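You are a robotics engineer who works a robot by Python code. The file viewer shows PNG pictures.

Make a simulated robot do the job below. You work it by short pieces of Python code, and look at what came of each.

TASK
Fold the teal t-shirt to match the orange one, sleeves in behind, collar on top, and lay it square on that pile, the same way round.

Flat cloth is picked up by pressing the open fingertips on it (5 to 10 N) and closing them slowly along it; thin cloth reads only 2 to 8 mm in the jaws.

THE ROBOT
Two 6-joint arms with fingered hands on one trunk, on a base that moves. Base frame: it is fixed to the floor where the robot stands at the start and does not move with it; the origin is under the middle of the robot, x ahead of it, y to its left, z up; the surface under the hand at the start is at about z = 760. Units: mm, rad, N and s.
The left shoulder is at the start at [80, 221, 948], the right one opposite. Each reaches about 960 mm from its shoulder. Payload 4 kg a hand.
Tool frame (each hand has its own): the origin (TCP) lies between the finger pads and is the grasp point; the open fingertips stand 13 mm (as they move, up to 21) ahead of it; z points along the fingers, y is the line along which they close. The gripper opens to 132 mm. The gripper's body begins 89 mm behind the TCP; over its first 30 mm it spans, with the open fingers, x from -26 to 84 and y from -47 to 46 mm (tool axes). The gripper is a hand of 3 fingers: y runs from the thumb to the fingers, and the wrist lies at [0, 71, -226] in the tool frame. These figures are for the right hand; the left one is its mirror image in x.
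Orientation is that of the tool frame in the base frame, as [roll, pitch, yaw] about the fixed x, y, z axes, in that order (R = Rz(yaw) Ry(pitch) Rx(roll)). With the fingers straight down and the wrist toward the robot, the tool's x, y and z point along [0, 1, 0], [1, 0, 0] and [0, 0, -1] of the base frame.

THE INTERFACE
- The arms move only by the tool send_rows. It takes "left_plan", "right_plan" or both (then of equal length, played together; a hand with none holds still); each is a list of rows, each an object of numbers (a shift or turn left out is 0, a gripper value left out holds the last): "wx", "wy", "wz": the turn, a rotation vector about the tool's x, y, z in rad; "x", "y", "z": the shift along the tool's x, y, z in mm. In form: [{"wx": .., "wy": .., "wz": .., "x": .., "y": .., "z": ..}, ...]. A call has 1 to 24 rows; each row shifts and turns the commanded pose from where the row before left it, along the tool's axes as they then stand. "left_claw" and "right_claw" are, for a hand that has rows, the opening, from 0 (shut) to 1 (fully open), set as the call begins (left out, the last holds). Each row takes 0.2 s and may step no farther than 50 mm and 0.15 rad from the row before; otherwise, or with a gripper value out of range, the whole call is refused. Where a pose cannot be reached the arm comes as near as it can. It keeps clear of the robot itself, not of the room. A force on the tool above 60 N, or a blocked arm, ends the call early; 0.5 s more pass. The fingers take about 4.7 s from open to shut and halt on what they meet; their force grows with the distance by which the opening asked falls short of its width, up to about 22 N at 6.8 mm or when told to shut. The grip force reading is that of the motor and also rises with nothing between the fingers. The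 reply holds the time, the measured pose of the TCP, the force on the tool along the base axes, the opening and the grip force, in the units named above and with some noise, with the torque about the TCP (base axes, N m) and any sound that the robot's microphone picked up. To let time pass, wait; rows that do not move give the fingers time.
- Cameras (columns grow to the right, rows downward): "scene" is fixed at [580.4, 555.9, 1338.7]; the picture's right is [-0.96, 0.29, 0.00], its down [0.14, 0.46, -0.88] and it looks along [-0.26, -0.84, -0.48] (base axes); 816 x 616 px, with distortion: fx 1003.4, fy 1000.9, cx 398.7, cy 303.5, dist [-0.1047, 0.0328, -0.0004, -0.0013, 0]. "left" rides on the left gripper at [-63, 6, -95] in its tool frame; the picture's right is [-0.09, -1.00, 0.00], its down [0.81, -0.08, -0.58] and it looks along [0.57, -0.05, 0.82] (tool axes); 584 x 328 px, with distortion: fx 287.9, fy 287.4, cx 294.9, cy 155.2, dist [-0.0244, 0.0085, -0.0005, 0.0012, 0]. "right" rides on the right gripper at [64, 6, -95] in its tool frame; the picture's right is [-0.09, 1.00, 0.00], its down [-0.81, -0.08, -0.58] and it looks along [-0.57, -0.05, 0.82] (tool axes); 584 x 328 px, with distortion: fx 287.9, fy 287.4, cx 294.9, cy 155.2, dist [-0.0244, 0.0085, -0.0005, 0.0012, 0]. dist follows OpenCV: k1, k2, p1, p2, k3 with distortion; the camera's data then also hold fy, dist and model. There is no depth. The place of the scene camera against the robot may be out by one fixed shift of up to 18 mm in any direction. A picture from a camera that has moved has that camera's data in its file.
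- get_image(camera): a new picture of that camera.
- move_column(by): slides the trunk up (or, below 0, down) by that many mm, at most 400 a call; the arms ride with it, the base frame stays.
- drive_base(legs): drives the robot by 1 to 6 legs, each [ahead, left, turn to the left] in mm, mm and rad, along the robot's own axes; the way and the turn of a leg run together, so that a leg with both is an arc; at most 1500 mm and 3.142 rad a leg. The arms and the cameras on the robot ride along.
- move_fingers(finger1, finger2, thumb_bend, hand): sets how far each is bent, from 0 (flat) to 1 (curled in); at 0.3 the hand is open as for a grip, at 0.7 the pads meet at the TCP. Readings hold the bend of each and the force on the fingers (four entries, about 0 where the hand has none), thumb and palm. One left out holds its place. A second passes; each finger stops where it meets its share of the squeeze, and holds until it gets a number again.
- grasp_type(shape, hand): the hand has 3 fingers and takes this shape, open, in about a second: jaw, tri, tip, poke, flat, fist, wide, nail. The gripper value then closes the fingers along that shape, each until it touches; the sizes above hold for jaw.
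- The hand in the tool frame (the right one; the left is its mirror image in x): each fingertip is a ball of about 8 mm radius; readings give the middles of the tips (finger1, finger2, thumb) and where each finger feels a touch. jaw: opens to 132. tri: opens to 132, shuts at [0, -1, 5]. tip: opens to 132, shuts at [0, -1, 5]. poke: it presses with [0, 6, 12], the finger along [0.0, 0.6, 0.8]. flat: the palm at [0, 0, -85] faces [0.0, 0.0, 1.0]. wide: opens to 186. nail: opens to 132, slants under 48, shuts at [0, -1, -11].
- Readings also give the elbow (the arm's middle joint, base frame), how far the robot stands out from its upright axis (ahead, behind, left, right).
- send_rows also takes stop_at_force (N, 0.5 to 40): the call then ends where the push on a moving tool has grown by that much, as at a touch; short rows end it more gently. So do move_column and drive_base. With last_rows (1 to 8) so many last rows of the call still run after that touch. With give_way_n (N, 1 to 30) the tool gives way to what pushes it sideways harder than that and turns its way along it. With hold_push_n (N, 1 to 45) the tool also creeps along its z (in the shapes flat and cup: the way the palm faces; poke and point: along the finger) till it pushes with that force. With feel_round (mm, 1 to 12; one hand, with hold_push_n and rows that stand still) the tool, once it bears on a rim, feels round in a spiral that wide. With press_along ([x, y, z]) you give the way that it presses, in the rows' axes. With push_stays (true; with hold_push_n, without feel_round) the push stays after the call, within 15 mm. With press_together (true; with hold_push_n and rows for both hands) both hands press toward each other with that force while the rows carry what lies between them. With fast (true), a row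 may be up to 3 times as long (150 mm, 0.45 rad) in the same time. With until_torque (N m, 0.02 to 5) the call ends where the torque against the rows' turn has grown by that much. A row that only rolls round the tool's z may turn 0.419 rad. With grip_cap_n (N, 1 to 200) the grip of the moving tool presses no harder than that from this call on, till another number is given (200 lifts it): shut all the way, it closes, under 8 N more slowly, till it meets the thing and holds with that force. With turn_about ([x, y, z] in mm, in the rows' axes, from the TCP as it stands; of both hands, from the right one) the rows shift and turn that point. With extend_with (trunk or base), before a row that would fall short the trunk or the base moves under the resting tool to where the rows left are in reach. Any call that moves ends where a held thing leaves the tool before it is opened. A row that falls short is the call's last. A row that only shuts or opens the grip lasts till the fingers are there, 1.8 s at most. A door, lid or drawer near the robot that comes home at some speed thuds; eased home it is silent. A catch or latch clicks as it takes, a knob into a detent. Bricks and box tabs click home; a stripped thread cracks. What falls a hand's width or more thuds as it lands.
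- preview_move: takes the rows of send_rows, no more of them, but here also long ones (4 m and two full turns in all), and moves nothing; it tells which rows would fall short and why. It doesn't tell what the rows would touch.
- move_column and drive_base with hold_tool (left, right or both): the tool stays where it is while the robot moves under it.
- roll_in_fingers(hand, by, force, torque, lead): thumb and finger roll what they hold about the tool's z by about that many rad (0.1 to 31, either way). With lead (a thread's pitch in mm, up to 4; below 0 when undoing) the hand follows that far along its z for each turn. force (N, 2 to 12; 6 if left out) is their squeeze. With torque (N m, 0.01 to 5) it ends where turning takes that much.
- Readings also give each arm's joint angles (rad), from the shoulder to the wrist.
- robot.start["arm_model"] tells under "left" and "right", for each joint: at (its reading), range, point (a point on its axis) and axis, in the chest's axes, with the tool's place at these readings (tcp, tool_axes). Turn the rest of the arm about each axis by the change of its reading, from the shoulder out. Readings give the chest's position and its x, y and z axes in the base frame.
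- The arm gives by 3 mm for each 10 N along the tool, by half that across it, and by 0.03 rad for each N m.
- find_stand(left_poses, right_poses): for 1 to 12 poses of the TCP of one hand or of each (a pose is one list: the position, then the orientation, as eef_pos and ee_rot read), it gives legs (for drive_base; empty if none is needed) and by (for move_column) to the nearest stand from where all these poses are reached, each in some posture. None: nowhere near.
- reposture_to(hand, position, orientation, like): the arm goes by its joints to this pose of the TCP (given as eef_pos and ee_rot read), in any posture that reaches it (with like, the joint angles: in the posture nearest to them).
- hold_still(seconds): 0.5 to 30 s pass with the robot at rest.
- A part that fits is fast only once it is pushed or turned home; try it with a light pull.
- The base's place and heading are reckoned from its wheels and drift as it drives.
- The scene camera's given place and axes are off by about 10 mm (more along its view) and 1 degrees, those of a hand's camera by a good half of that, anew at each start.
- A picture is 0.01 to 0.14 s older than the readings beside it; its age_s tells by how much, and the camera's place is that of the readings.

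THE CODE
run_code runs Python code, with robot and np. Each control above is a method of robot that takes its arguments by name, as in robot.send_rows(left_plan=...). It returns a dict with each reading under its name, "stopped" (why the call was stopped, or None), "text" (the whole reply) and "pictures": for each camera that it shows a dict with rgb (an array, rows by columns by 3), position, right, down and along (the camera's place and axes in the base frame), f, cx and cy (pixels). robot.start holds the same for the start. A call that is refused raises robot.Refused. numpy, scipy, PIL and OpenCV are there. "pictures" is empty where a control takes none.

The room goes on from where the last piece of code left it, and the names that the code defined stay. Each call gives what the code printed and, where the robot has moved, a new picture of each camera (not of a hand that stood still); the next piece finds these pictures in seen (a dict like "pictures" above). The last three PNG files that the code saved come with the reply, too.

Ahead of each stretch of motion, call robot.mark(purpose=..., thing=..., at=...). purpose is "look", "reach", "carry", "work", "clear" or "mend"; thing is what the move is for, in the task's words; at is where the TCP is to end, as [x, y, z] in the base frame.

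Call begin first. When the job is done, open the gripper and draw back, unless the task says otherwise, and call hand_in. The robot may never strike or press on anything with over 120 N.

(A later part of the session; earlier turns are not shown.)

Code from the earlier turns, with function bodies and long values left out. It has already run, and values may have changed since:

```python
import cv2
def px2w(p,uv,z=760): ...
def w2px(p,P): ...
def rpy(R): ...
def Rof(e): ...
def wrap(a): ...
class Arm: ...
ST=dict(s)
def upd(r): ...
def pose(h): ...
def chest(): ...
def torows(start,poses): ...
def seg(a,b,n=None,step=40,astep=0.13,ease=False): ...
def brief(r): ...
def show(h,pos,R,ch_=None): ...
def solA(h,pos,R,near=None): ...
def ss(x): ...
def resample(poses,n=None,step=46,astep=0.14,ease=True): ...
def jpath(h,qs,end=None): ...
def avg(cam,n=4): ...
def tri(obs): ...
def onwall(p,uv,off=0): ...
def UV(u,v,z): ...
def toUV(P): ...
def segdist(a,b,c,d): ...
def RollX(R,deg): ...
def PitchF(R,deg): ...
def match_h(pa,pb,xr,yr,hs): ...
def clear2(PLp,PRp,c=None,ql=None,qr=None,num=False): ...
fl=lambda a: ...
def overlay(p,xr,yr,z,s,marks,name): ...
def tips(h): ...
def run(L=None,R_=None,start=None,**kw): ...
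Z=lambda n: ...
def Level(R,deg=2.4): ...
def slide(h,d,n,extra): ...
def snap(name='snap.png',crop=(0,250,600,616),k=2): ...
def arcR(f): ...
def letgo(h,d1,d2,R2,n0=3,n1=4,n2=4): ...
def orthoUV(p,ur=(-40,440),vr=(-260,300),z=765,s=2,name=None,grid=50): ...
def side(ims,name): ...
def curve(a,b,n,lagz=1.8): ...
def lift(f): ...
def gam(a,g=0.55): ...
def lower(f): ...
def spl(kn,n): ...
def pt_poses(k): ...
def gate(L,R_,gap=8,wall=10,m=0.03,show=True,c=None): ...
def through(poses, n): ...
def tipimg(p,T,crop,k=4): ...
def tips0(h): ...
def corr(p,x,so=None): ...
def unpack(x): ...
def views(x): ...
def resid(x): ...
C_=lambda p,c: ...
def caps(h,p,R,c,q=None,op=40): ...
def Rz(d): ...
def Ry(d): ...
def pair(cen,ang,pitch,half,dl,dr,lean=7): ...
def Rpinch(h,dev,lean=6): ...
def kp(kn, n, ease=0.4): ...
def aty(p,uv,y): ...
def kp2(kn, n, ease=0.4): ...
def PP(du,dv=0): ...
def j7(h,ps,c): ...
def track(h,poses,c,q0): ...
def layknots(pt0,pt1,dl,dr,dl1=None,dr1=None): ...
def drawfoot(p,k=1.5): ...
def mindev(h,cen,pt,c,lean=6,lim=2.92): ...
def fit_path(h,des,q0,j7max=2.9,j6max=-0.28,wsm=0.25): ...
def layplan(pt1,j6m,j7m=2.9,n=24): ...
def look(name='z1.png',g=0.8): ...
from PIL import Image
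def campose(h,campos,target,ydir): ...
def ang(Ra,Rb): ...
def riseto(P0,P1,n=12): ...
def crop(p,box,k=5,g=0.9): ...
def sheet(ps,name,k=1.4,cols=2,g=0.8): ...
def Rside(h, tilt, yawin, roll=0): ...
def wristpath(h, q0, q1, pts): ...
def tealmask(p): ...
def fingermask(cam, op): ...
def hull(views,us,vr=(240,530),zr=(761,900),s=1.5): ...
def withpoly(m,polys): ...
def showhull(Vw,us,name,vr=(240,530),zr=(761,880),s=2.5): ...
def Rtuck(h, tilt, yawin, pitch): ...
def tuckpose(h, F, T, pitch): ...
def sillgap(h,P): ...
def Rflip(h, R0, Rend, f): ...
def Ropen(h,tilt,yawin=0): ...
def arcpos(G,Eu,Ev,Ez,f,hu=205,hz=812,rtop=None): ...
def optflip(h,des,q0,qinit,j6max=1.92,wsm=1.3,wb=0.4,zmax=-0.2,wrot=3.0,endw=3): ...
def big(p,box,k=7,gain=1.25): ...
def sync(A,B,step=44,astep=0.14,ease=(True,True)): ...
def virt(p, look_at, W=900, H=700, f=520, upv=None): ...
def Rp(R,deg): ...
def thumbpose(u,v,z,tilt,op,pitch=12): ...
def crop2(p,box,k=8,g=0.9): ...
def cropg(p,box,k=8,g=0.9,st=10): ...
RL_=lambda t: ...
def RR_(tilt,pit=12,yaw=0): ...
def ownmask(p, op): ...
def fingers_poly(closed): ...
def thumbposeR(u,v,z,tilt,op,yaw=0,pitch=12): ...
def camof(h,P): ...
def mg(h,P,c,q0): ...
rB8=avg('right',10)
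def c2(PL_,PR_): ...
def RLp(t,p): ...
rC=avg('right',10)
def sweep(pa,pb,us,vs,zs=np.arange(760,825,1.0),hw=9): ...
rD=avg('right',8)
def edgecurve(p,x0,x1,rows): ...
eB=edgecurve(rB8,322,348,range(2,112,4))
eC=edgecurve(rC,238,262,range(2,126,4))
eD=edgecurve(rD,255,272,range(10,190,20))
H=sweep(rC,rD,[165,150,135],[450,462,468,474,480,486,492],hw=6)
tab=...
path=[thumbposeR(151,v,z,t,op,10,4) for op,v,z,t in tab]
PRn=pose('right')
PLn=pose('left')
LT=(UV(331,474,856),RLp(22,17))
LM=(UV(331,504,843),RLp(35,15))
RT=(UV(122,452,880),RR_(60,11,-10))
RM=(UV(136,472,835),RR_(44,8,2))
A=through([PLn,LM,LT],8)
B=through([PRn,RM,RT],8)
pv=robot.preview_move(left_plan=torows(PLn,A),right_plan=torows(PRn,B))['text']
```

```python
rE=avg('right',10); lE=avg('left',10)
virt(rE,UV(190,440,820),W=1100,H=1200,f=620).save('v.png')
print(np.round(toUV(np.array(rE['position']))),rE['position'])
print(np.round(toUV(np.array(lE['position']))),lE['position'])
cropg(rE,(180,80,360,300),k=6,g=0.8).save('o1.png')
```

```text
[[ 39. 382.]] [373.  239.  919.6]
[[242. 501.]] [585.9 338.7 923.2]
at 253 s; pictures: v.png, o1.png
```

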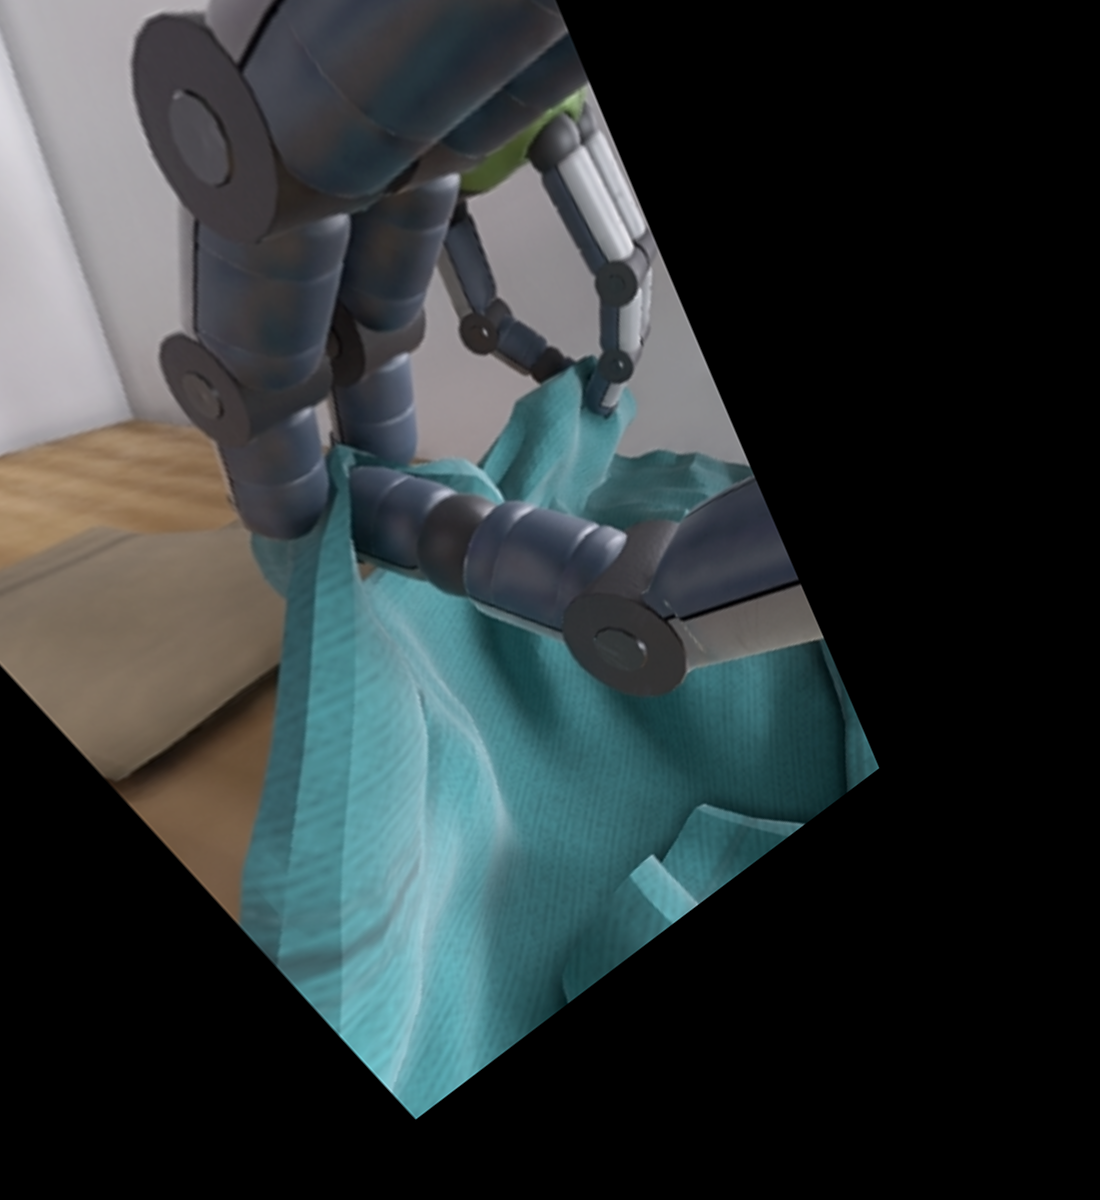

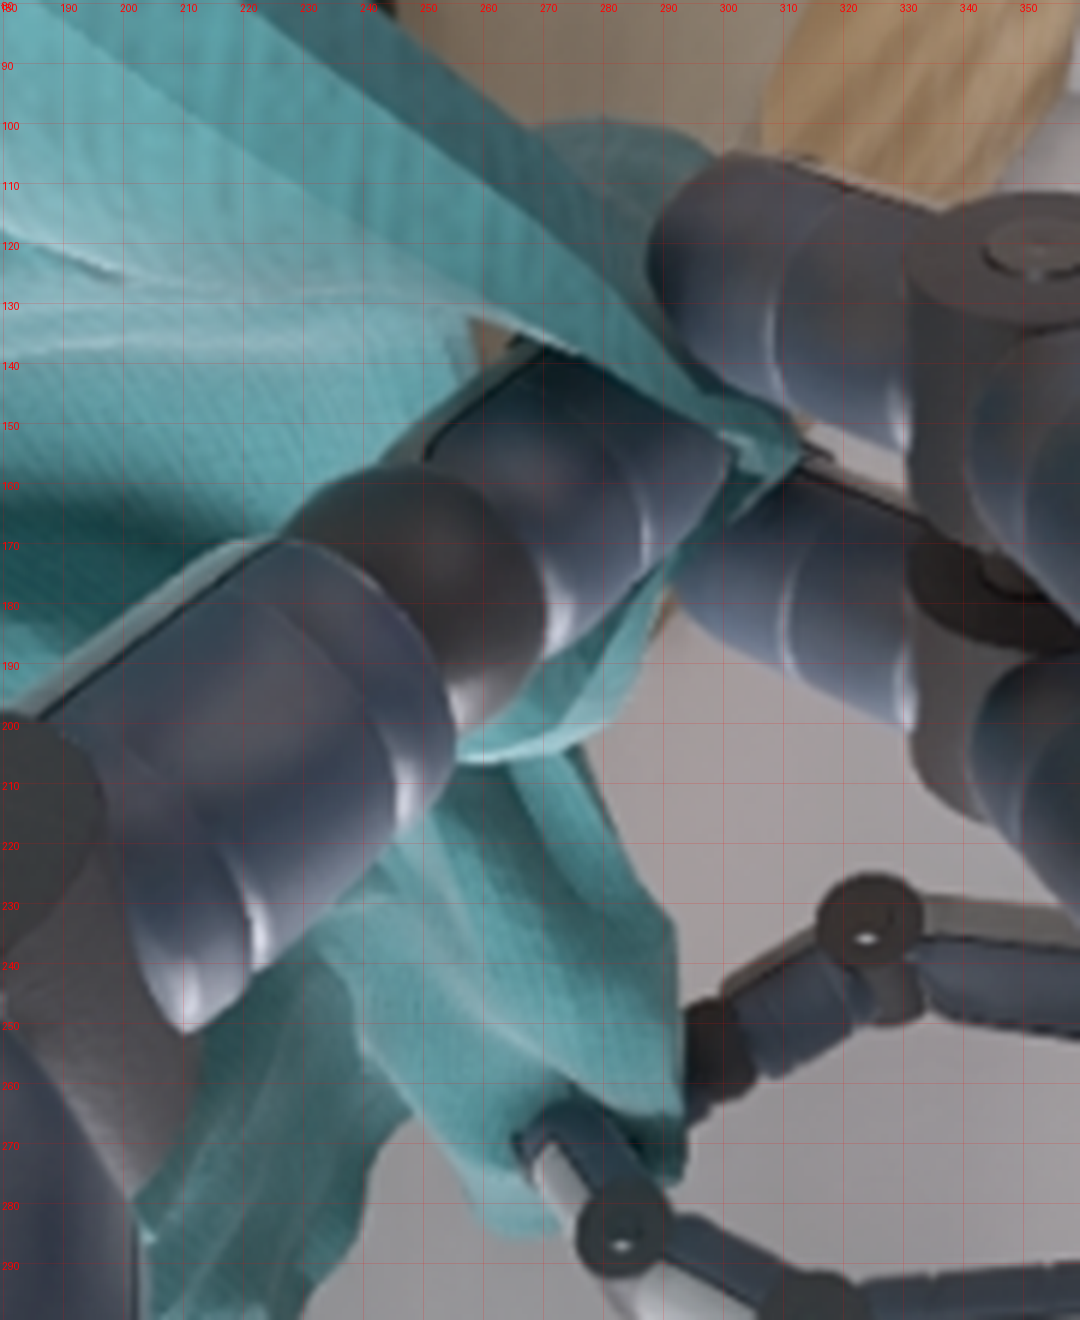

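```python
PRn=pose('right'); PLn=pose('left'); c=chest()[0]
qR=np.array(ST['right_joint angles']); qL=np.array(ST['left_joint angles'])
L2=(UV(347,459,859),RLp(12,20)); L1=(UV(341,470,860),RLp(18,18))
R2=(UV(88,420,873),RR_(68,11,-12)); R1=(UV(100,444,880),RR_(64,11,-11))
A=through([PLn,L1,L2],5); B=through([PRn,R1,R2],5)
for a,b in zip(A,B): print(np.round(toUV(a[0])[0]),round(a[0][2]),np.round(toUV(b[0])[0]),round(b[0][2]),round(np.linalg.norm(a[0]-b[0])),c2(a,b))
pv=robot.preview_move(left_plan=torows(PLn,A),right_plan=torows(PRn,B))['text']; print(pv[:300])
assert pv.startswith('every row')
robot.mark(purpose='work',thing='teal t-shirt: fold the left side in',at=[float(x) for x in R2[0]])
_=run(A,B)
l_,r_=look('z1.png')
rF=avg('right',10); lF=avg('left',10)
virt(rF,UV(190,440,820),W=1100,H=1200,f=620).save('v.png')
```

```text
[335. 473.] 859 [112. 449.] 880 226 gap 51 elb/wr mL 0.68 mR 0.78 wall 86 265 | mL 0.68 mR 0.78
[339. 471.] 860 [104. 446.] 880 238 gap 51 elb/f mL 0.68 mR 0.81 wall 81 272 | mL 0.68 mR 0.81
[342. 469.] 860 [ 97. 441.] 880 248 gap 50 elb/f mL 0.68 mR 0.85 wall 78 278 | mL 0.68 mR 0.85
[345. 464.] 860 [ 92. 432.] 877 256 gap 52 elb/f mL 0.68 mR 0.89 wall 75 281 | mL 0.68 mR 0.89
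[347. 459.] 859 [ 88. 420.] 873 262 gap 56 elb/f mL 0.68 mR 0.91 wall 73 282 | mL 0.68 mR 0.91
every row is in reach
left fingertips at the last pose, as now bent (base frame): [[677.0, 281.0, 850.0], [700.0, 281.0, 858.0], [690.0, 292.0, 853.0]]
right fingertips at the last pose, as now bent (base frame): [[416.0, 284.0, 874.0], [438.0, 276.0, 878.0], [428.0, 275.0, 866.0]]
t 254.4 stopped None
left pos [687.4, 286.9, 858.9] rot [2.932, -0.347, -0.06] F [-5.0, -0.4, -3.9] open 0.0 grip 21.7 q [-0.072, 0.379, 0.0, 1.26, -0.508, -1.328, -1.428]
right pos [425.9, 271.7, 873.2] rot [1.955, 0.193, 2.874] F [1.6, -0.1, 1.3] open 0.0 grip 22.0 q [-0.745, -0.073, 0.0, 1.66, 0.117, -1.075, -0.632]
["left joints allow a turn about the tool's z of: [1.222, -4.712]", "right joints allow a turn about the tool's z of: [3.84, -1.396]", 'stops so far: 1']
at 254 s; pictures: scene, right, left, z1.png, v.png
```

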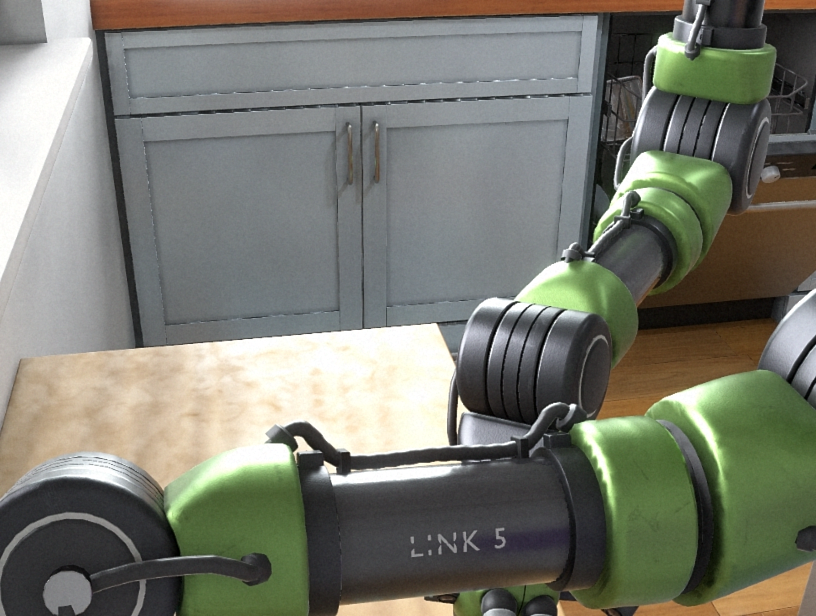

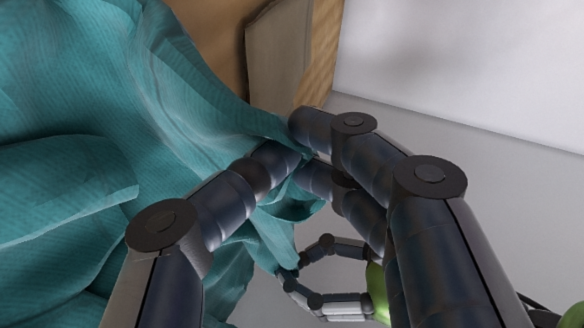

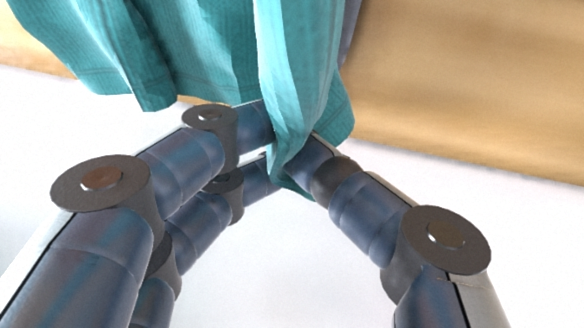

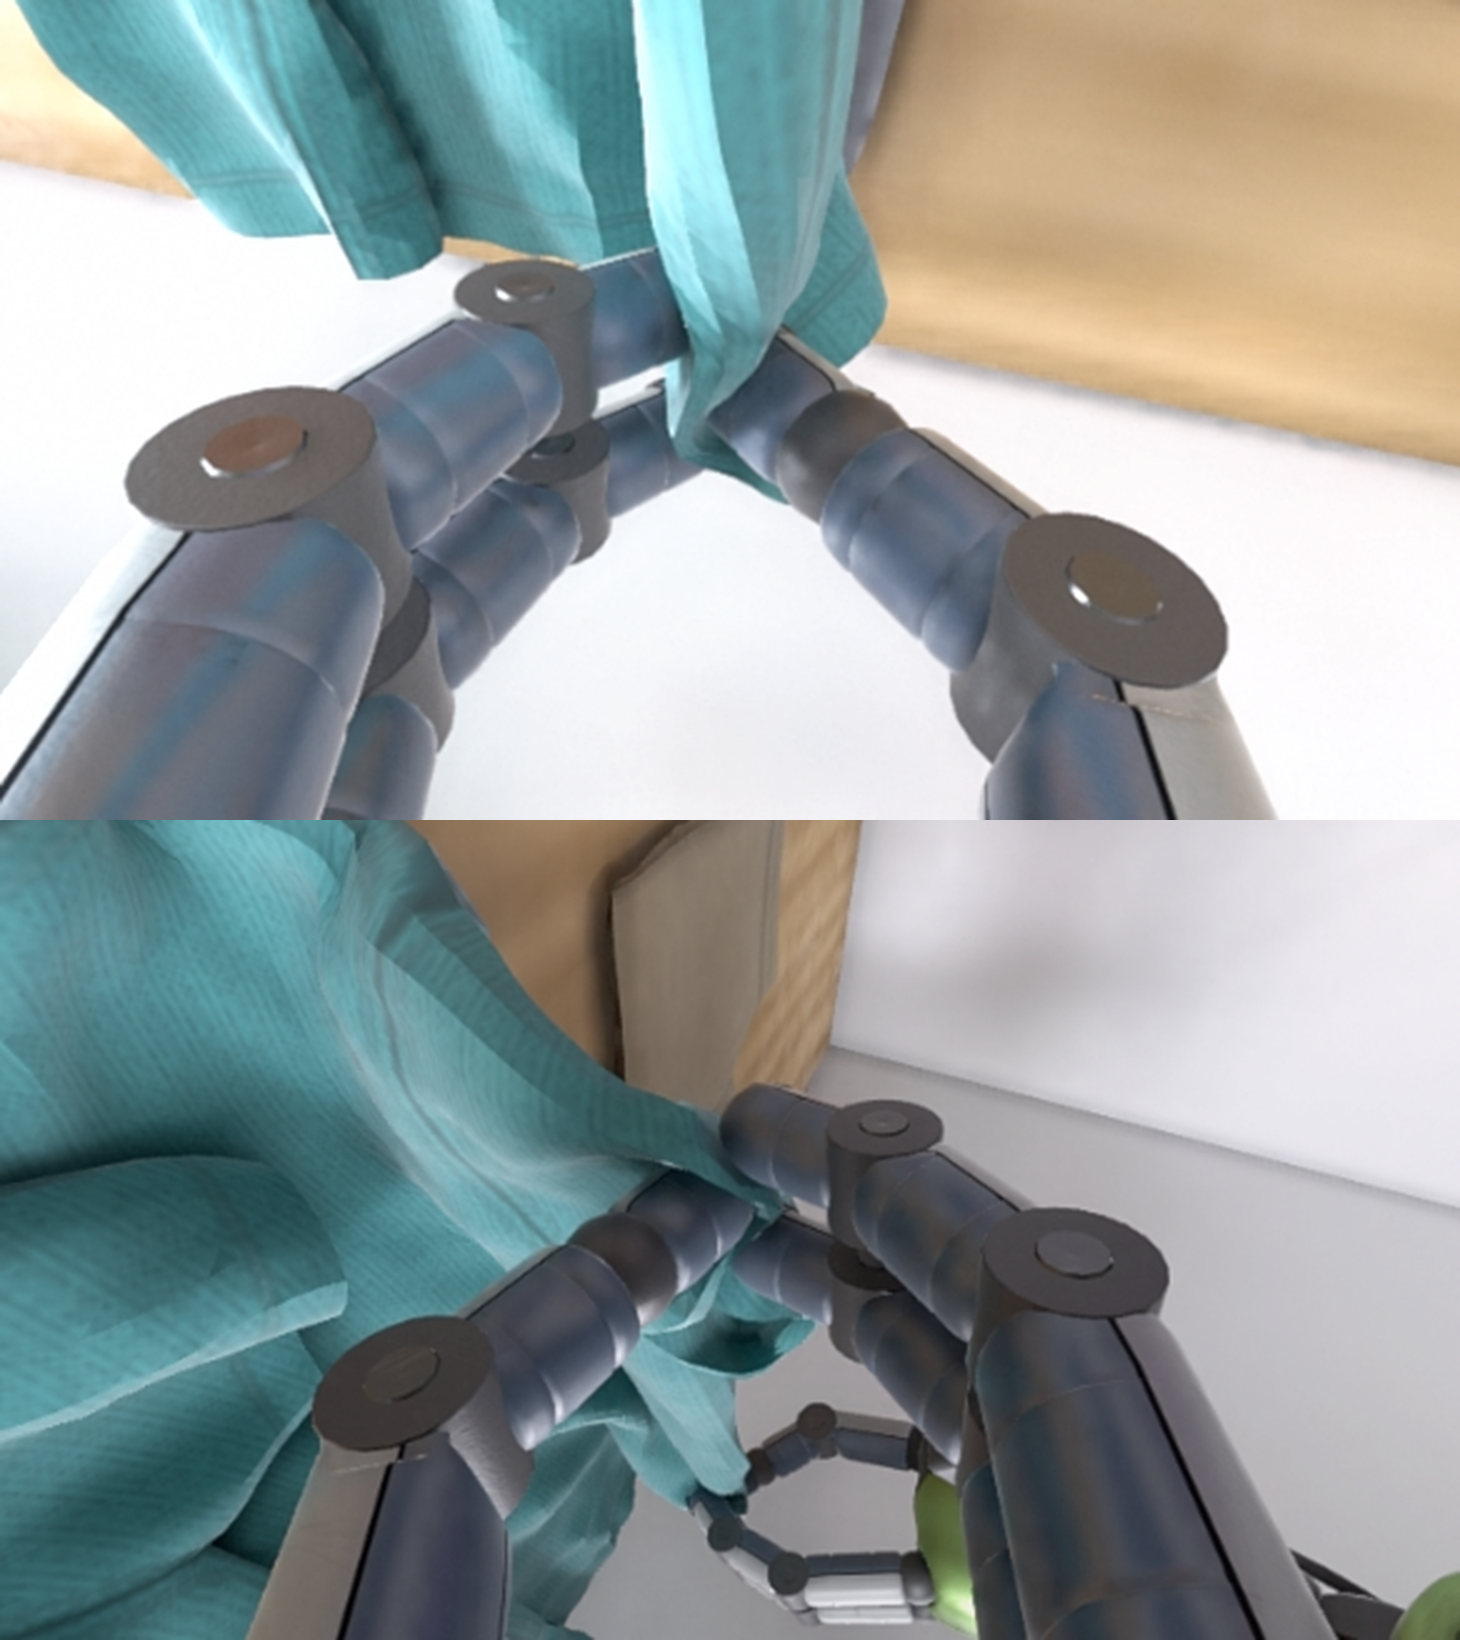

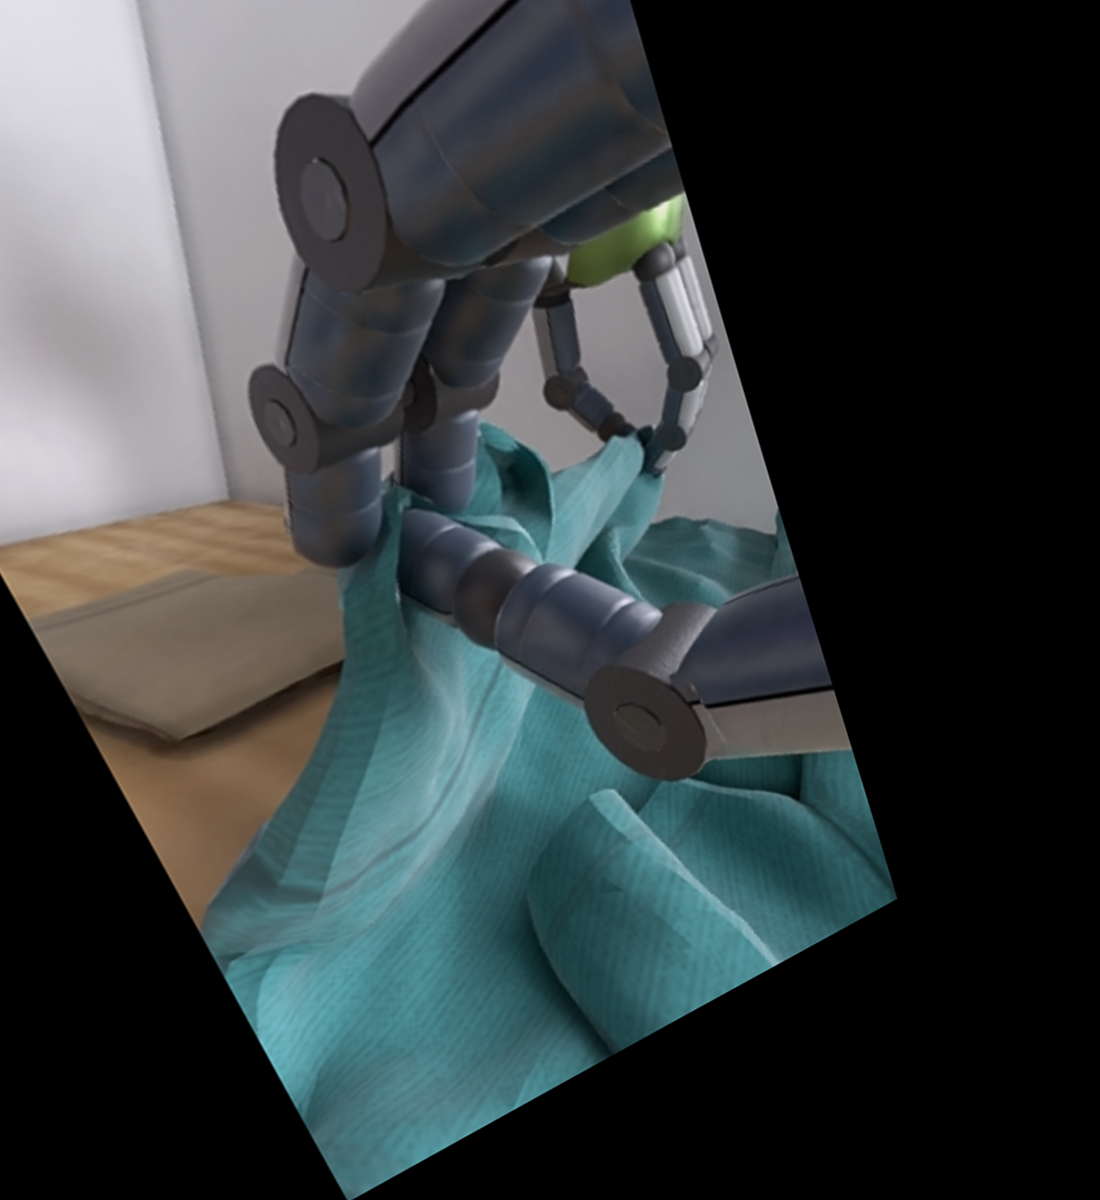

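```python
a=orthoUV(rF,ur=(-20,260),vr=(300,560),z=775,s=3.2)
b=orthoUV(lF,ur=(220,440),vr=(280,560),z=803,s=3.2)
side([a,b],'o1.png')
Image.fromarray(gam(lF['rgb'],1.0)).crop((0,0,400,200)).resize((1600,800),Image.LANCZOS).save('v.png')
print(np.round(toUV(np.array(rF['position']))),rF['position'])
print(np.round(toUV(np.array(lF['position']))),lF['position'])
```

```text
[[  3. 347.]] [334.7 207.4 901.2]
[[254. 469.]] [595.8 306.5 924.7]
at 254 s; pictures: o1.png, v.png
```

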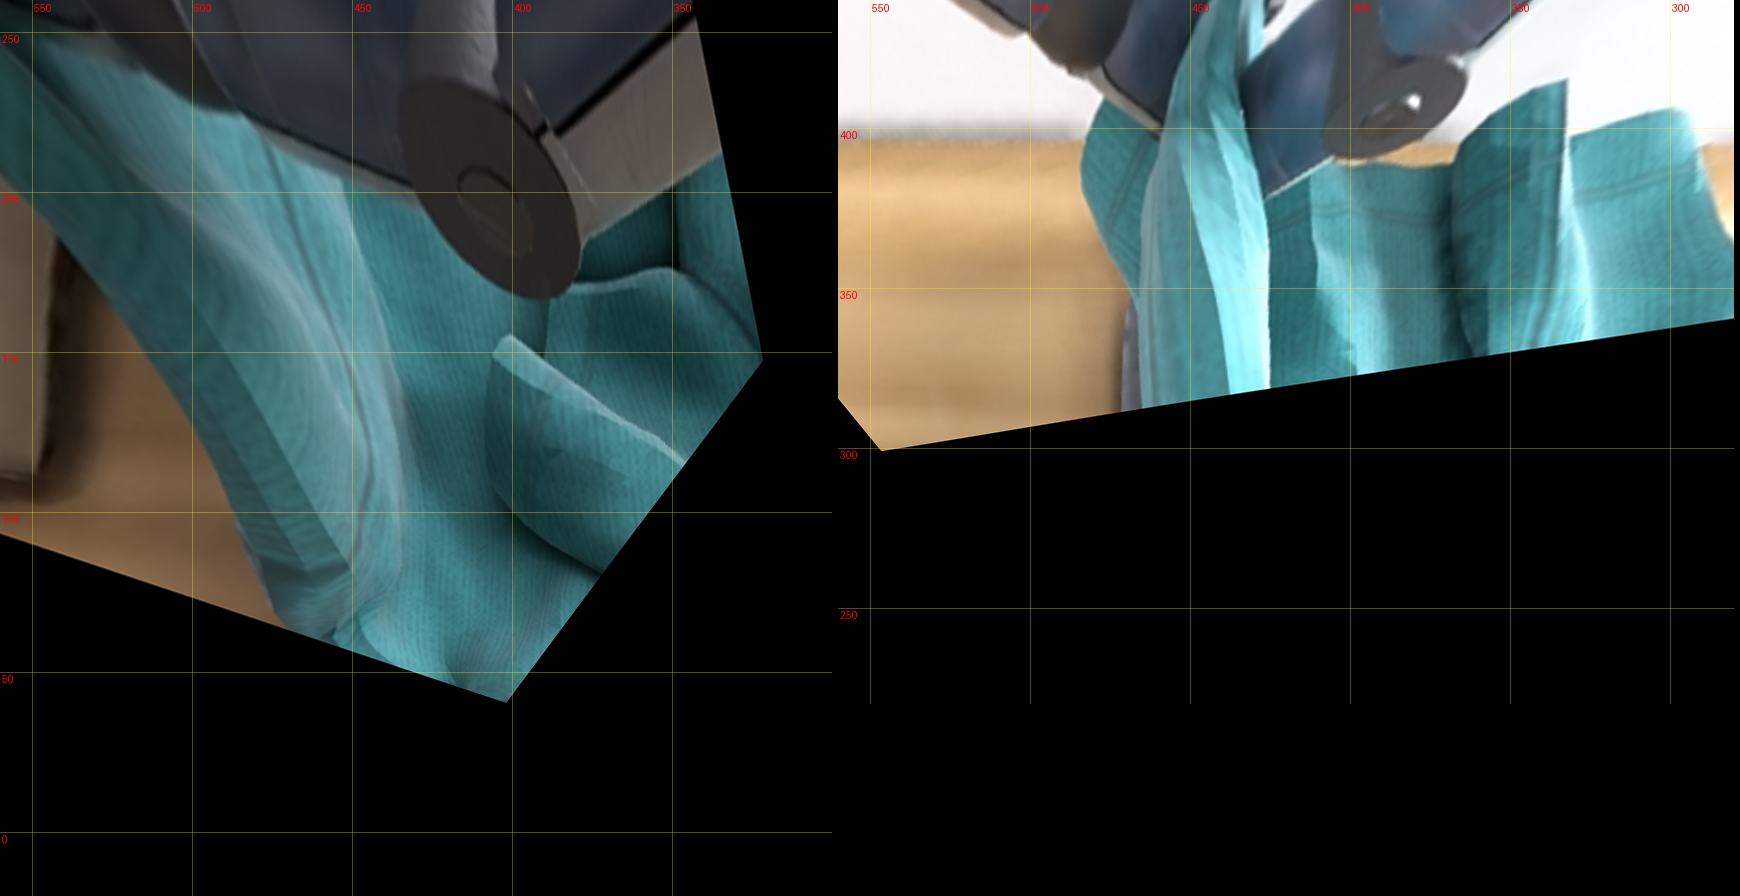

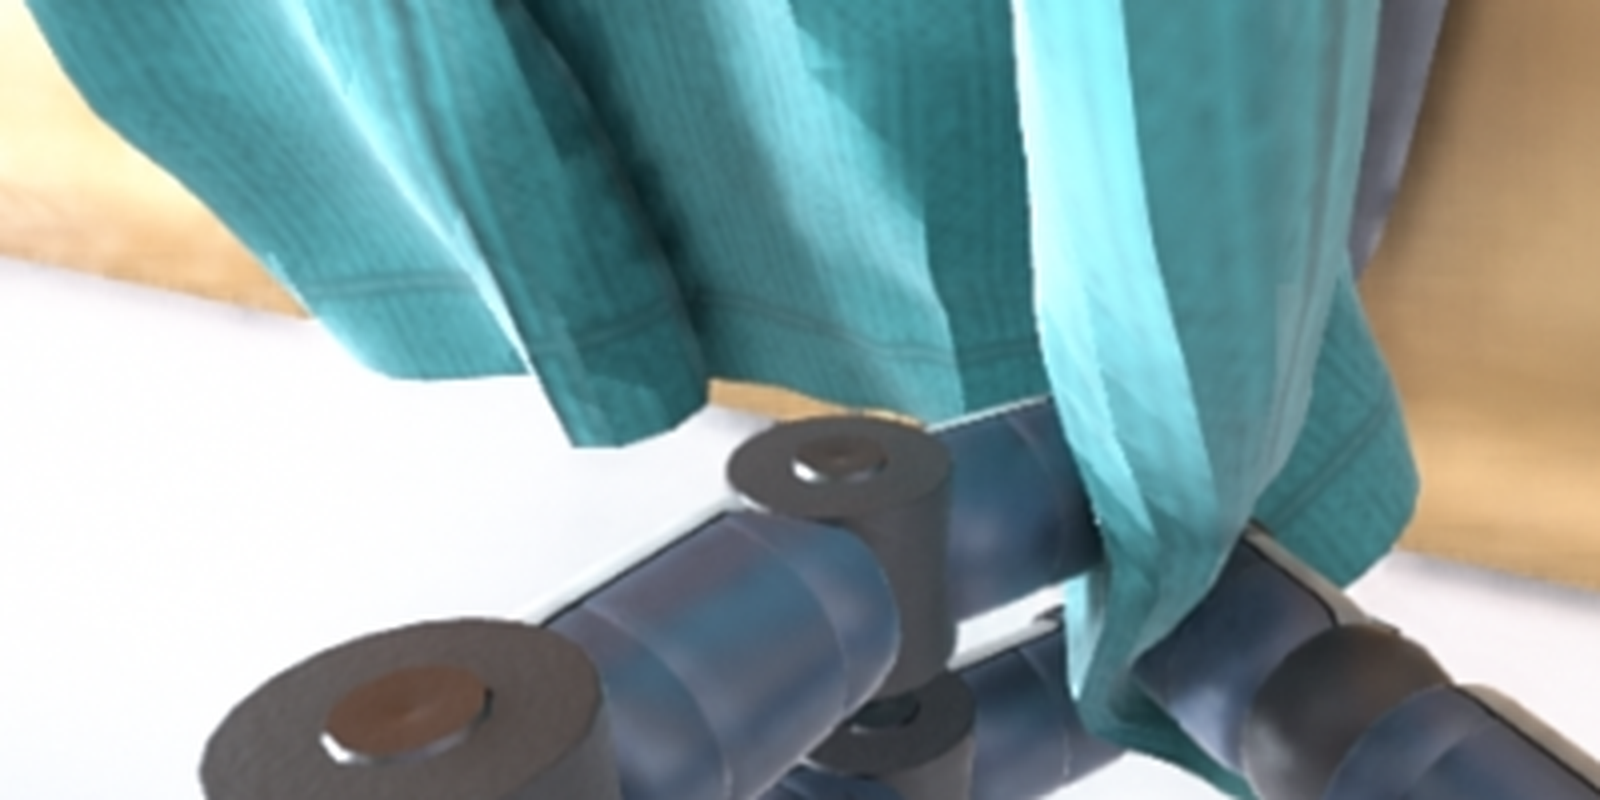

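```python
PRn=pose('right'); PLn=pose('left'); c=chest()[0]
qR=np.array(ST['right_joint angles']); qL=np.array(ST['left_joint angles'])
L1=(UV(348,428,860),RLp(4,22)); L2=(UV(349,400,842),RLp(-4,24))
R1=(UV(88,388,855),RR_(66,11,-14)); R2=(UV(89,364,826),RR_(63,11,-16))
A=through([PLn,L1,L2],7); B=through([PRn,R1,R2],7)
for a,b in zip(A,B): print(np.round(toUV(a[0])[0]),round(a[0][2]),np.round(toUV(b[0])[0]),round(b[0][2]),round(np.linalg.norm(a[0]-b[0])),c2(a,b))
pv=robot.preview_move(left_plan=torows(PLn,A),right_plan=torows(PRn,B))['text']; print(pv[:300])
assert pv.startswith('every row')
robot.mark(purpose='work',thing='teal t-shirt: fold the left side in',at=[float(x) for x in R2[0]])
_=run(A,B)
l_,r_=look('z1.png')
rG=avg('right',10); lG=avg('left',10)
virt(rG,UV(190,420,810),W=1100,H=1200,f=620).save('v.png')
orthoUV(lG,ur=(220,440),vr=(260,560),z=808,s=4,name='o1.png')
```

```text
[347. 449.] 860 [ 88. 410.] 869 263 gap 59 elb/f mL 0.67 mR 0.90 wall 72 282 | mL 0.67 mR 0.90
[348. 441.] 860 [ 88. 400.] 864 263 gap 62 elb/f mL 0.65 mR 0.89 wall 72 282 | mL 0.65 mR 0.89
[348. 432.] 860 [ 88. 392.] 858 263 gap 66 elb/f mL 0.63 mR 0.89 wall 71 282 | mL 0.63 mR 0.89
[348. 424.] 859 [ 88. 384.] 852 263 gap 65 elb/wr mL 0.62 mR 0.89 wall 70 283 | mL 0.62 mR 0.89
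[348. 416.] 856 [ 88. 377.] 844 263 gap 62 elb/wr mL 0.60 mR 0.90 wall 70 284 | mL 0.60 mR 0.90
[349. 408.] 850 [ 89. 370.] 835 263 gap 58 elb/wr mL 0.60 mR 0.91 wall 69 285 | mL 0.60 mR 0.91
[349. 400.] 842 [ 89. 364.] 826 263 gap 54 elb/wr mL 0.59 mR 0.93 wall 68 287 | mL 0.59 mR 0.93
every row is in reach
left fingertips at the last pose, as now bent (base frame): [[675.0, 224.0, 831.0], [697.0, 224.0, 841.0], [686.0, 236.0, 838.0]]
right fingertips at the last pose, as now bent (base frame): [[413.0, 230.0, 826.0], [435.0, 220.0, 830.0], [424.0, 219.0, 818.0]]
t 257.2 stopped None
left pos [684.0, 228.7, 842.1] rot [-3.071, -0.415, -0.056] F [-5.8, -1.8, -3.4] open 0.0 grip 21.9 q [-0.305, 0.415, 0.0, 1.098, -0.853, -1.421, -1.058]
right pos [422.0, 217.4, 825.7] rot [2.041, 0.195, 2.806] F [0.8, -0.9, 1.8] open 0.0 grip 22.1 q [-0.693, -0.147, 0.0, 1.637, 0.056, -1.047, -0.597]
["left joints allow a turn about the tool's z of: [1.571, -4.363]", "right joints allow a turn about the tool's z of: [3.84, -1.571]", 'stops so far: 1']
at 257 s; pictures: scene, right, left, z1.png, v.png, o1.png
```

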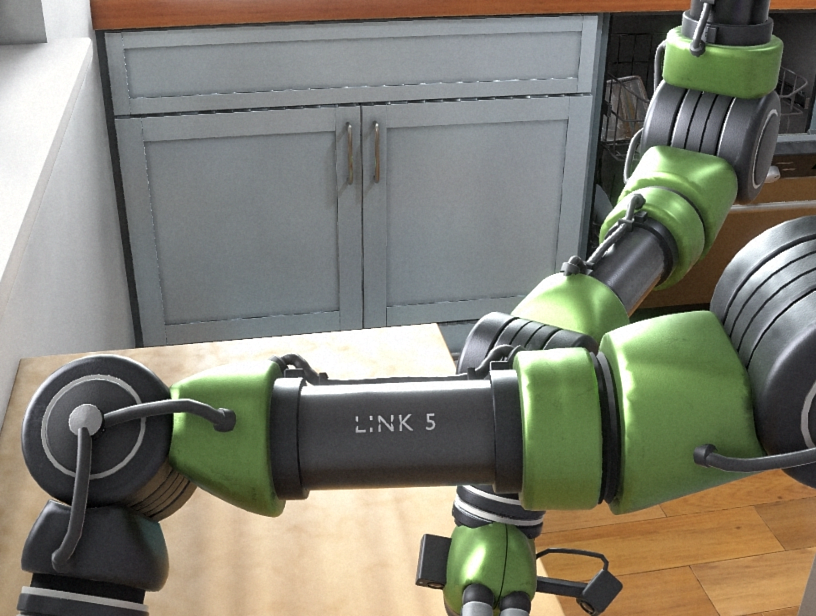

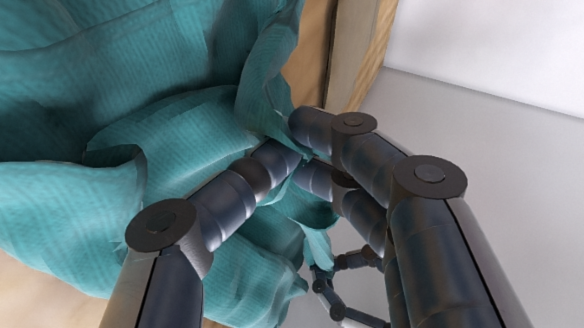

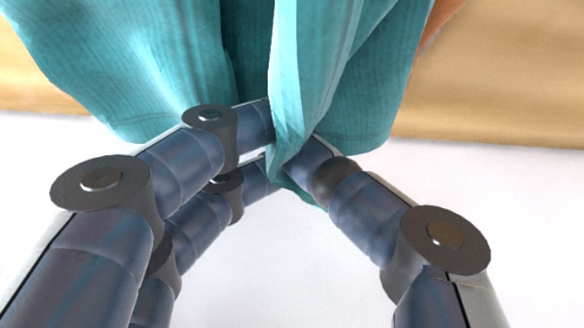

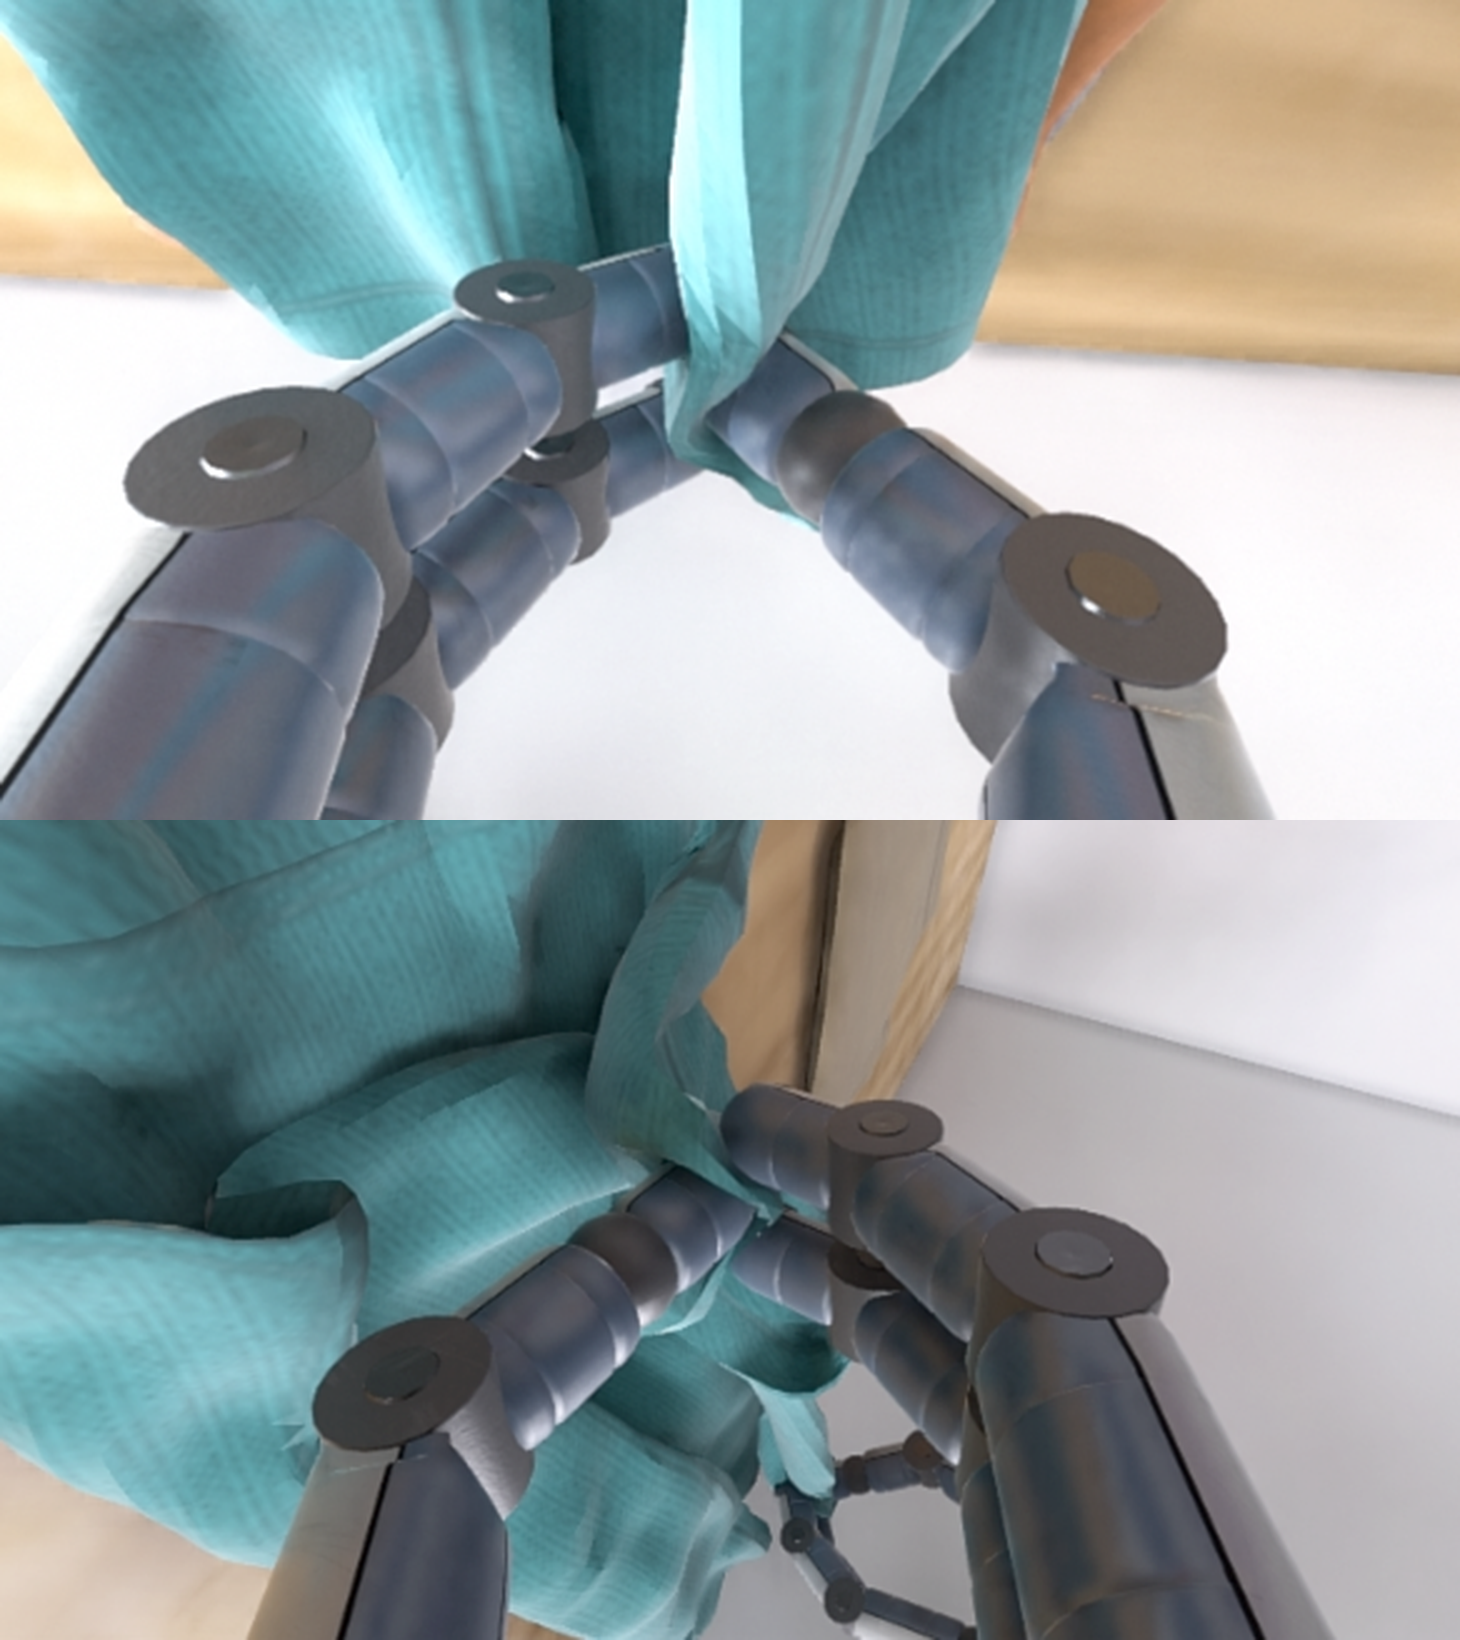

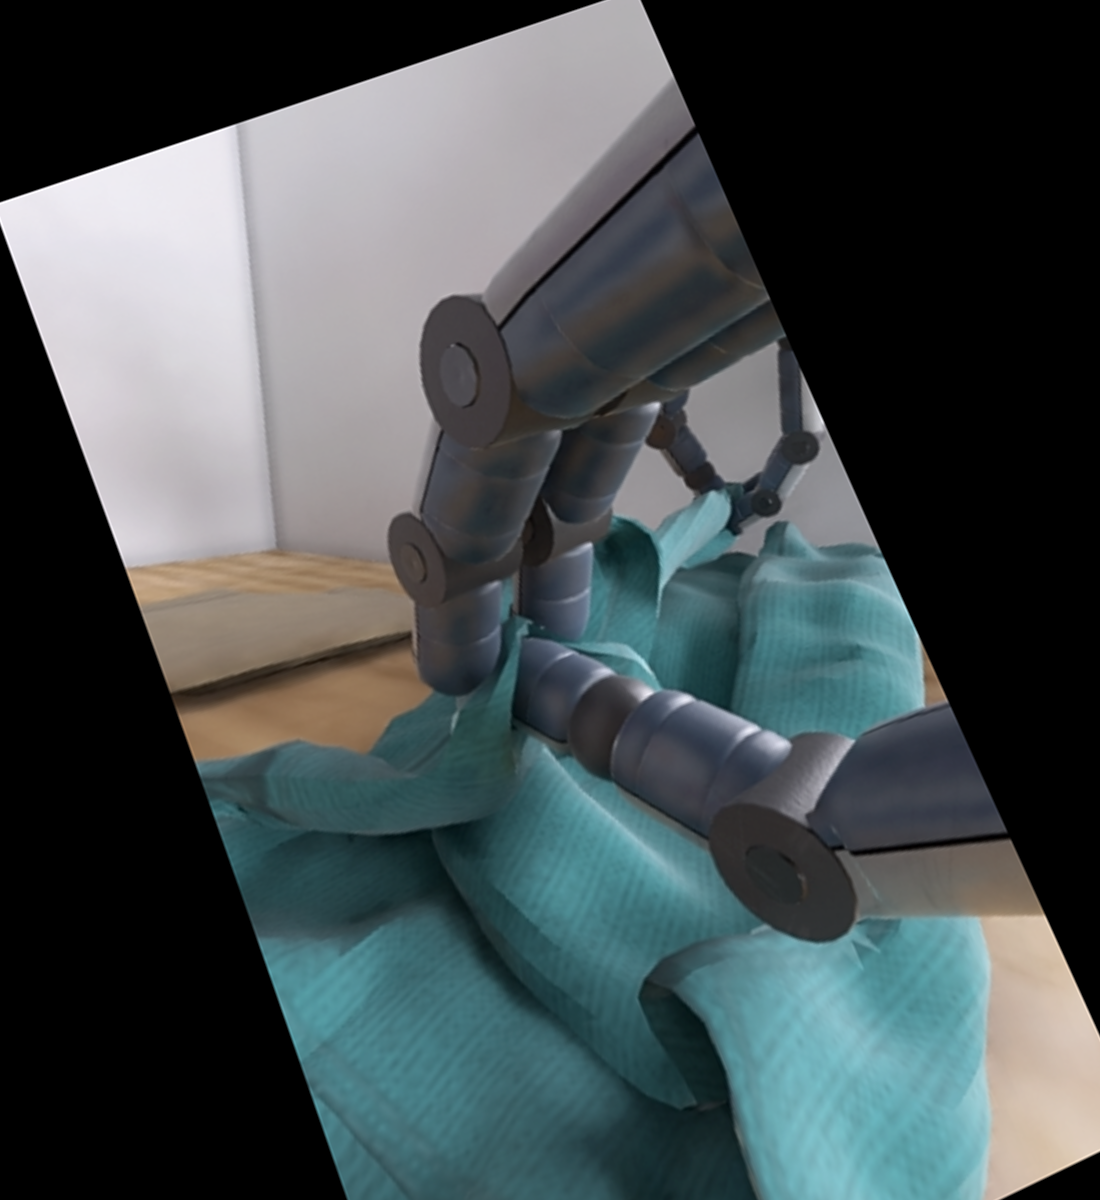

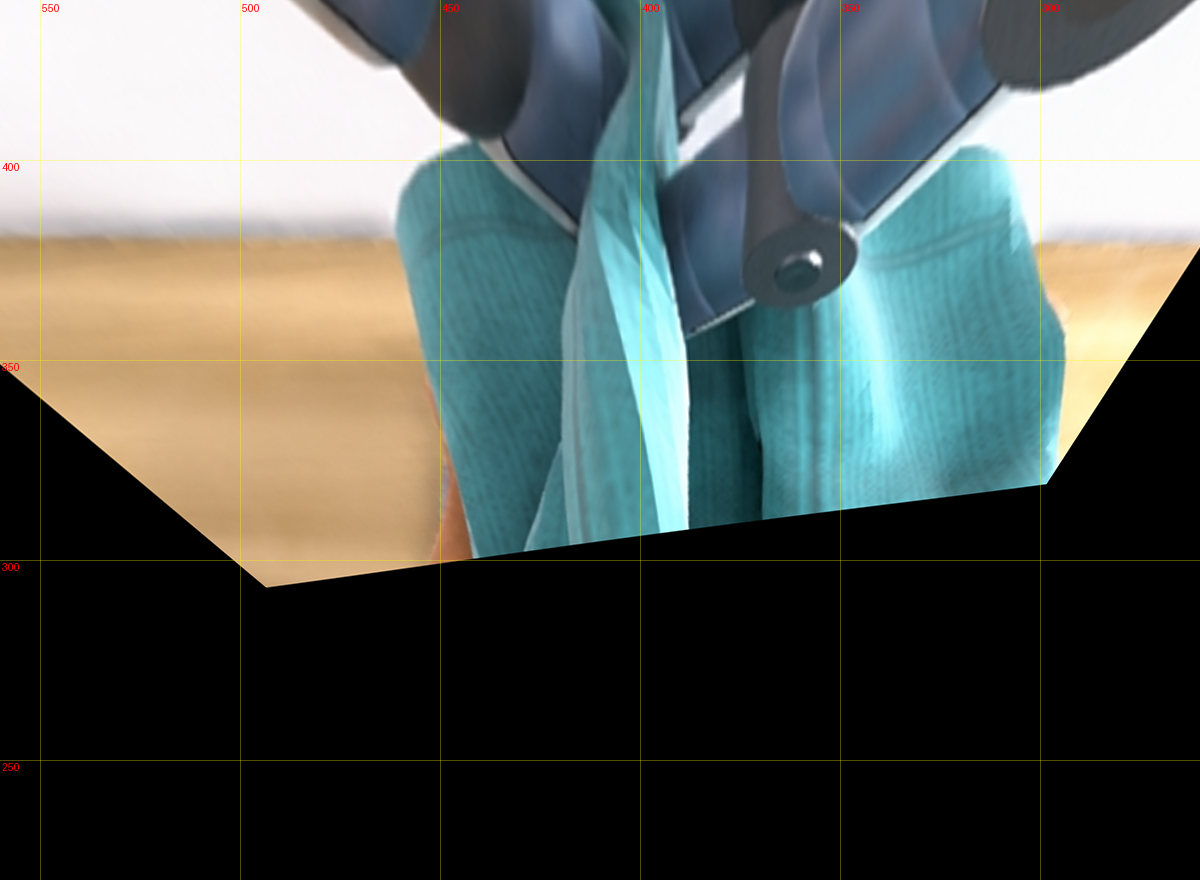

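```python
print(np.round(toUV(np.array(rG['position']))),rG['position'])
print(np.round(toUV(np.array(lG['position']))),lG['position'])
for uv in [(0,247),(30,268),(60,282),(105,298),(210,322),(235,327)]:
    print('R',uv,[tuple(int(x) for x in toUV(px2w(rG,[uv],z)[0])[0]) for z in (775,785,795,810)])
for uv in [(303,0),(298,40),(281,70),(291,92),(293,107)]:
    print('L',uv,[tuple(int(x) for x in toUV(px2w(rG,[uv],z)[0])[0]) for z in (770,780,790,800)])
orthoUV(rG,ur=(-20,300),vr=(250,520),z=780,s=3.5,name='o1.png')
```

```text
[[ -1. 302.]] [326.5 163.2 860.7]
[[252. 384.]] [586.2 221.5 901.9]
R (0, 247) [(72, 288), (64, 290), (55, 291), (42, 294)]
R (30, 268) [(85, 286), (75, 288), (65, 290), (50, 292)]
R (60, 282) [(99, 285), (88, 287), (76, 289), (58, 292)]
R (105, 298) [(127, 286), (112, 287), (97, 289), (74, 292)]
R (210, 322) [(268, 296), (237, 297), (205, 297), (158, 298)]
R (235, 327) [(353, 303), (312, 302), (270, 302), (208, 302)]
L (303, 0) [(89, 484), (79, 464), (69, 444), (59, 424)]
L (298, 40) [(114, 475), (102, 456), (89, 437), (76, 418)]
L (281, 70) [(123, 448), (109, 432), (95, 416), (82, 400)]
L (291, 92) [(152, 461), (135, 443), (118, 426), (102, 408)]
L (293, 107) [(171, 463), (152, 445), (133, 427), (114, 410)]
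at 257 s; pictures: o1.png
```

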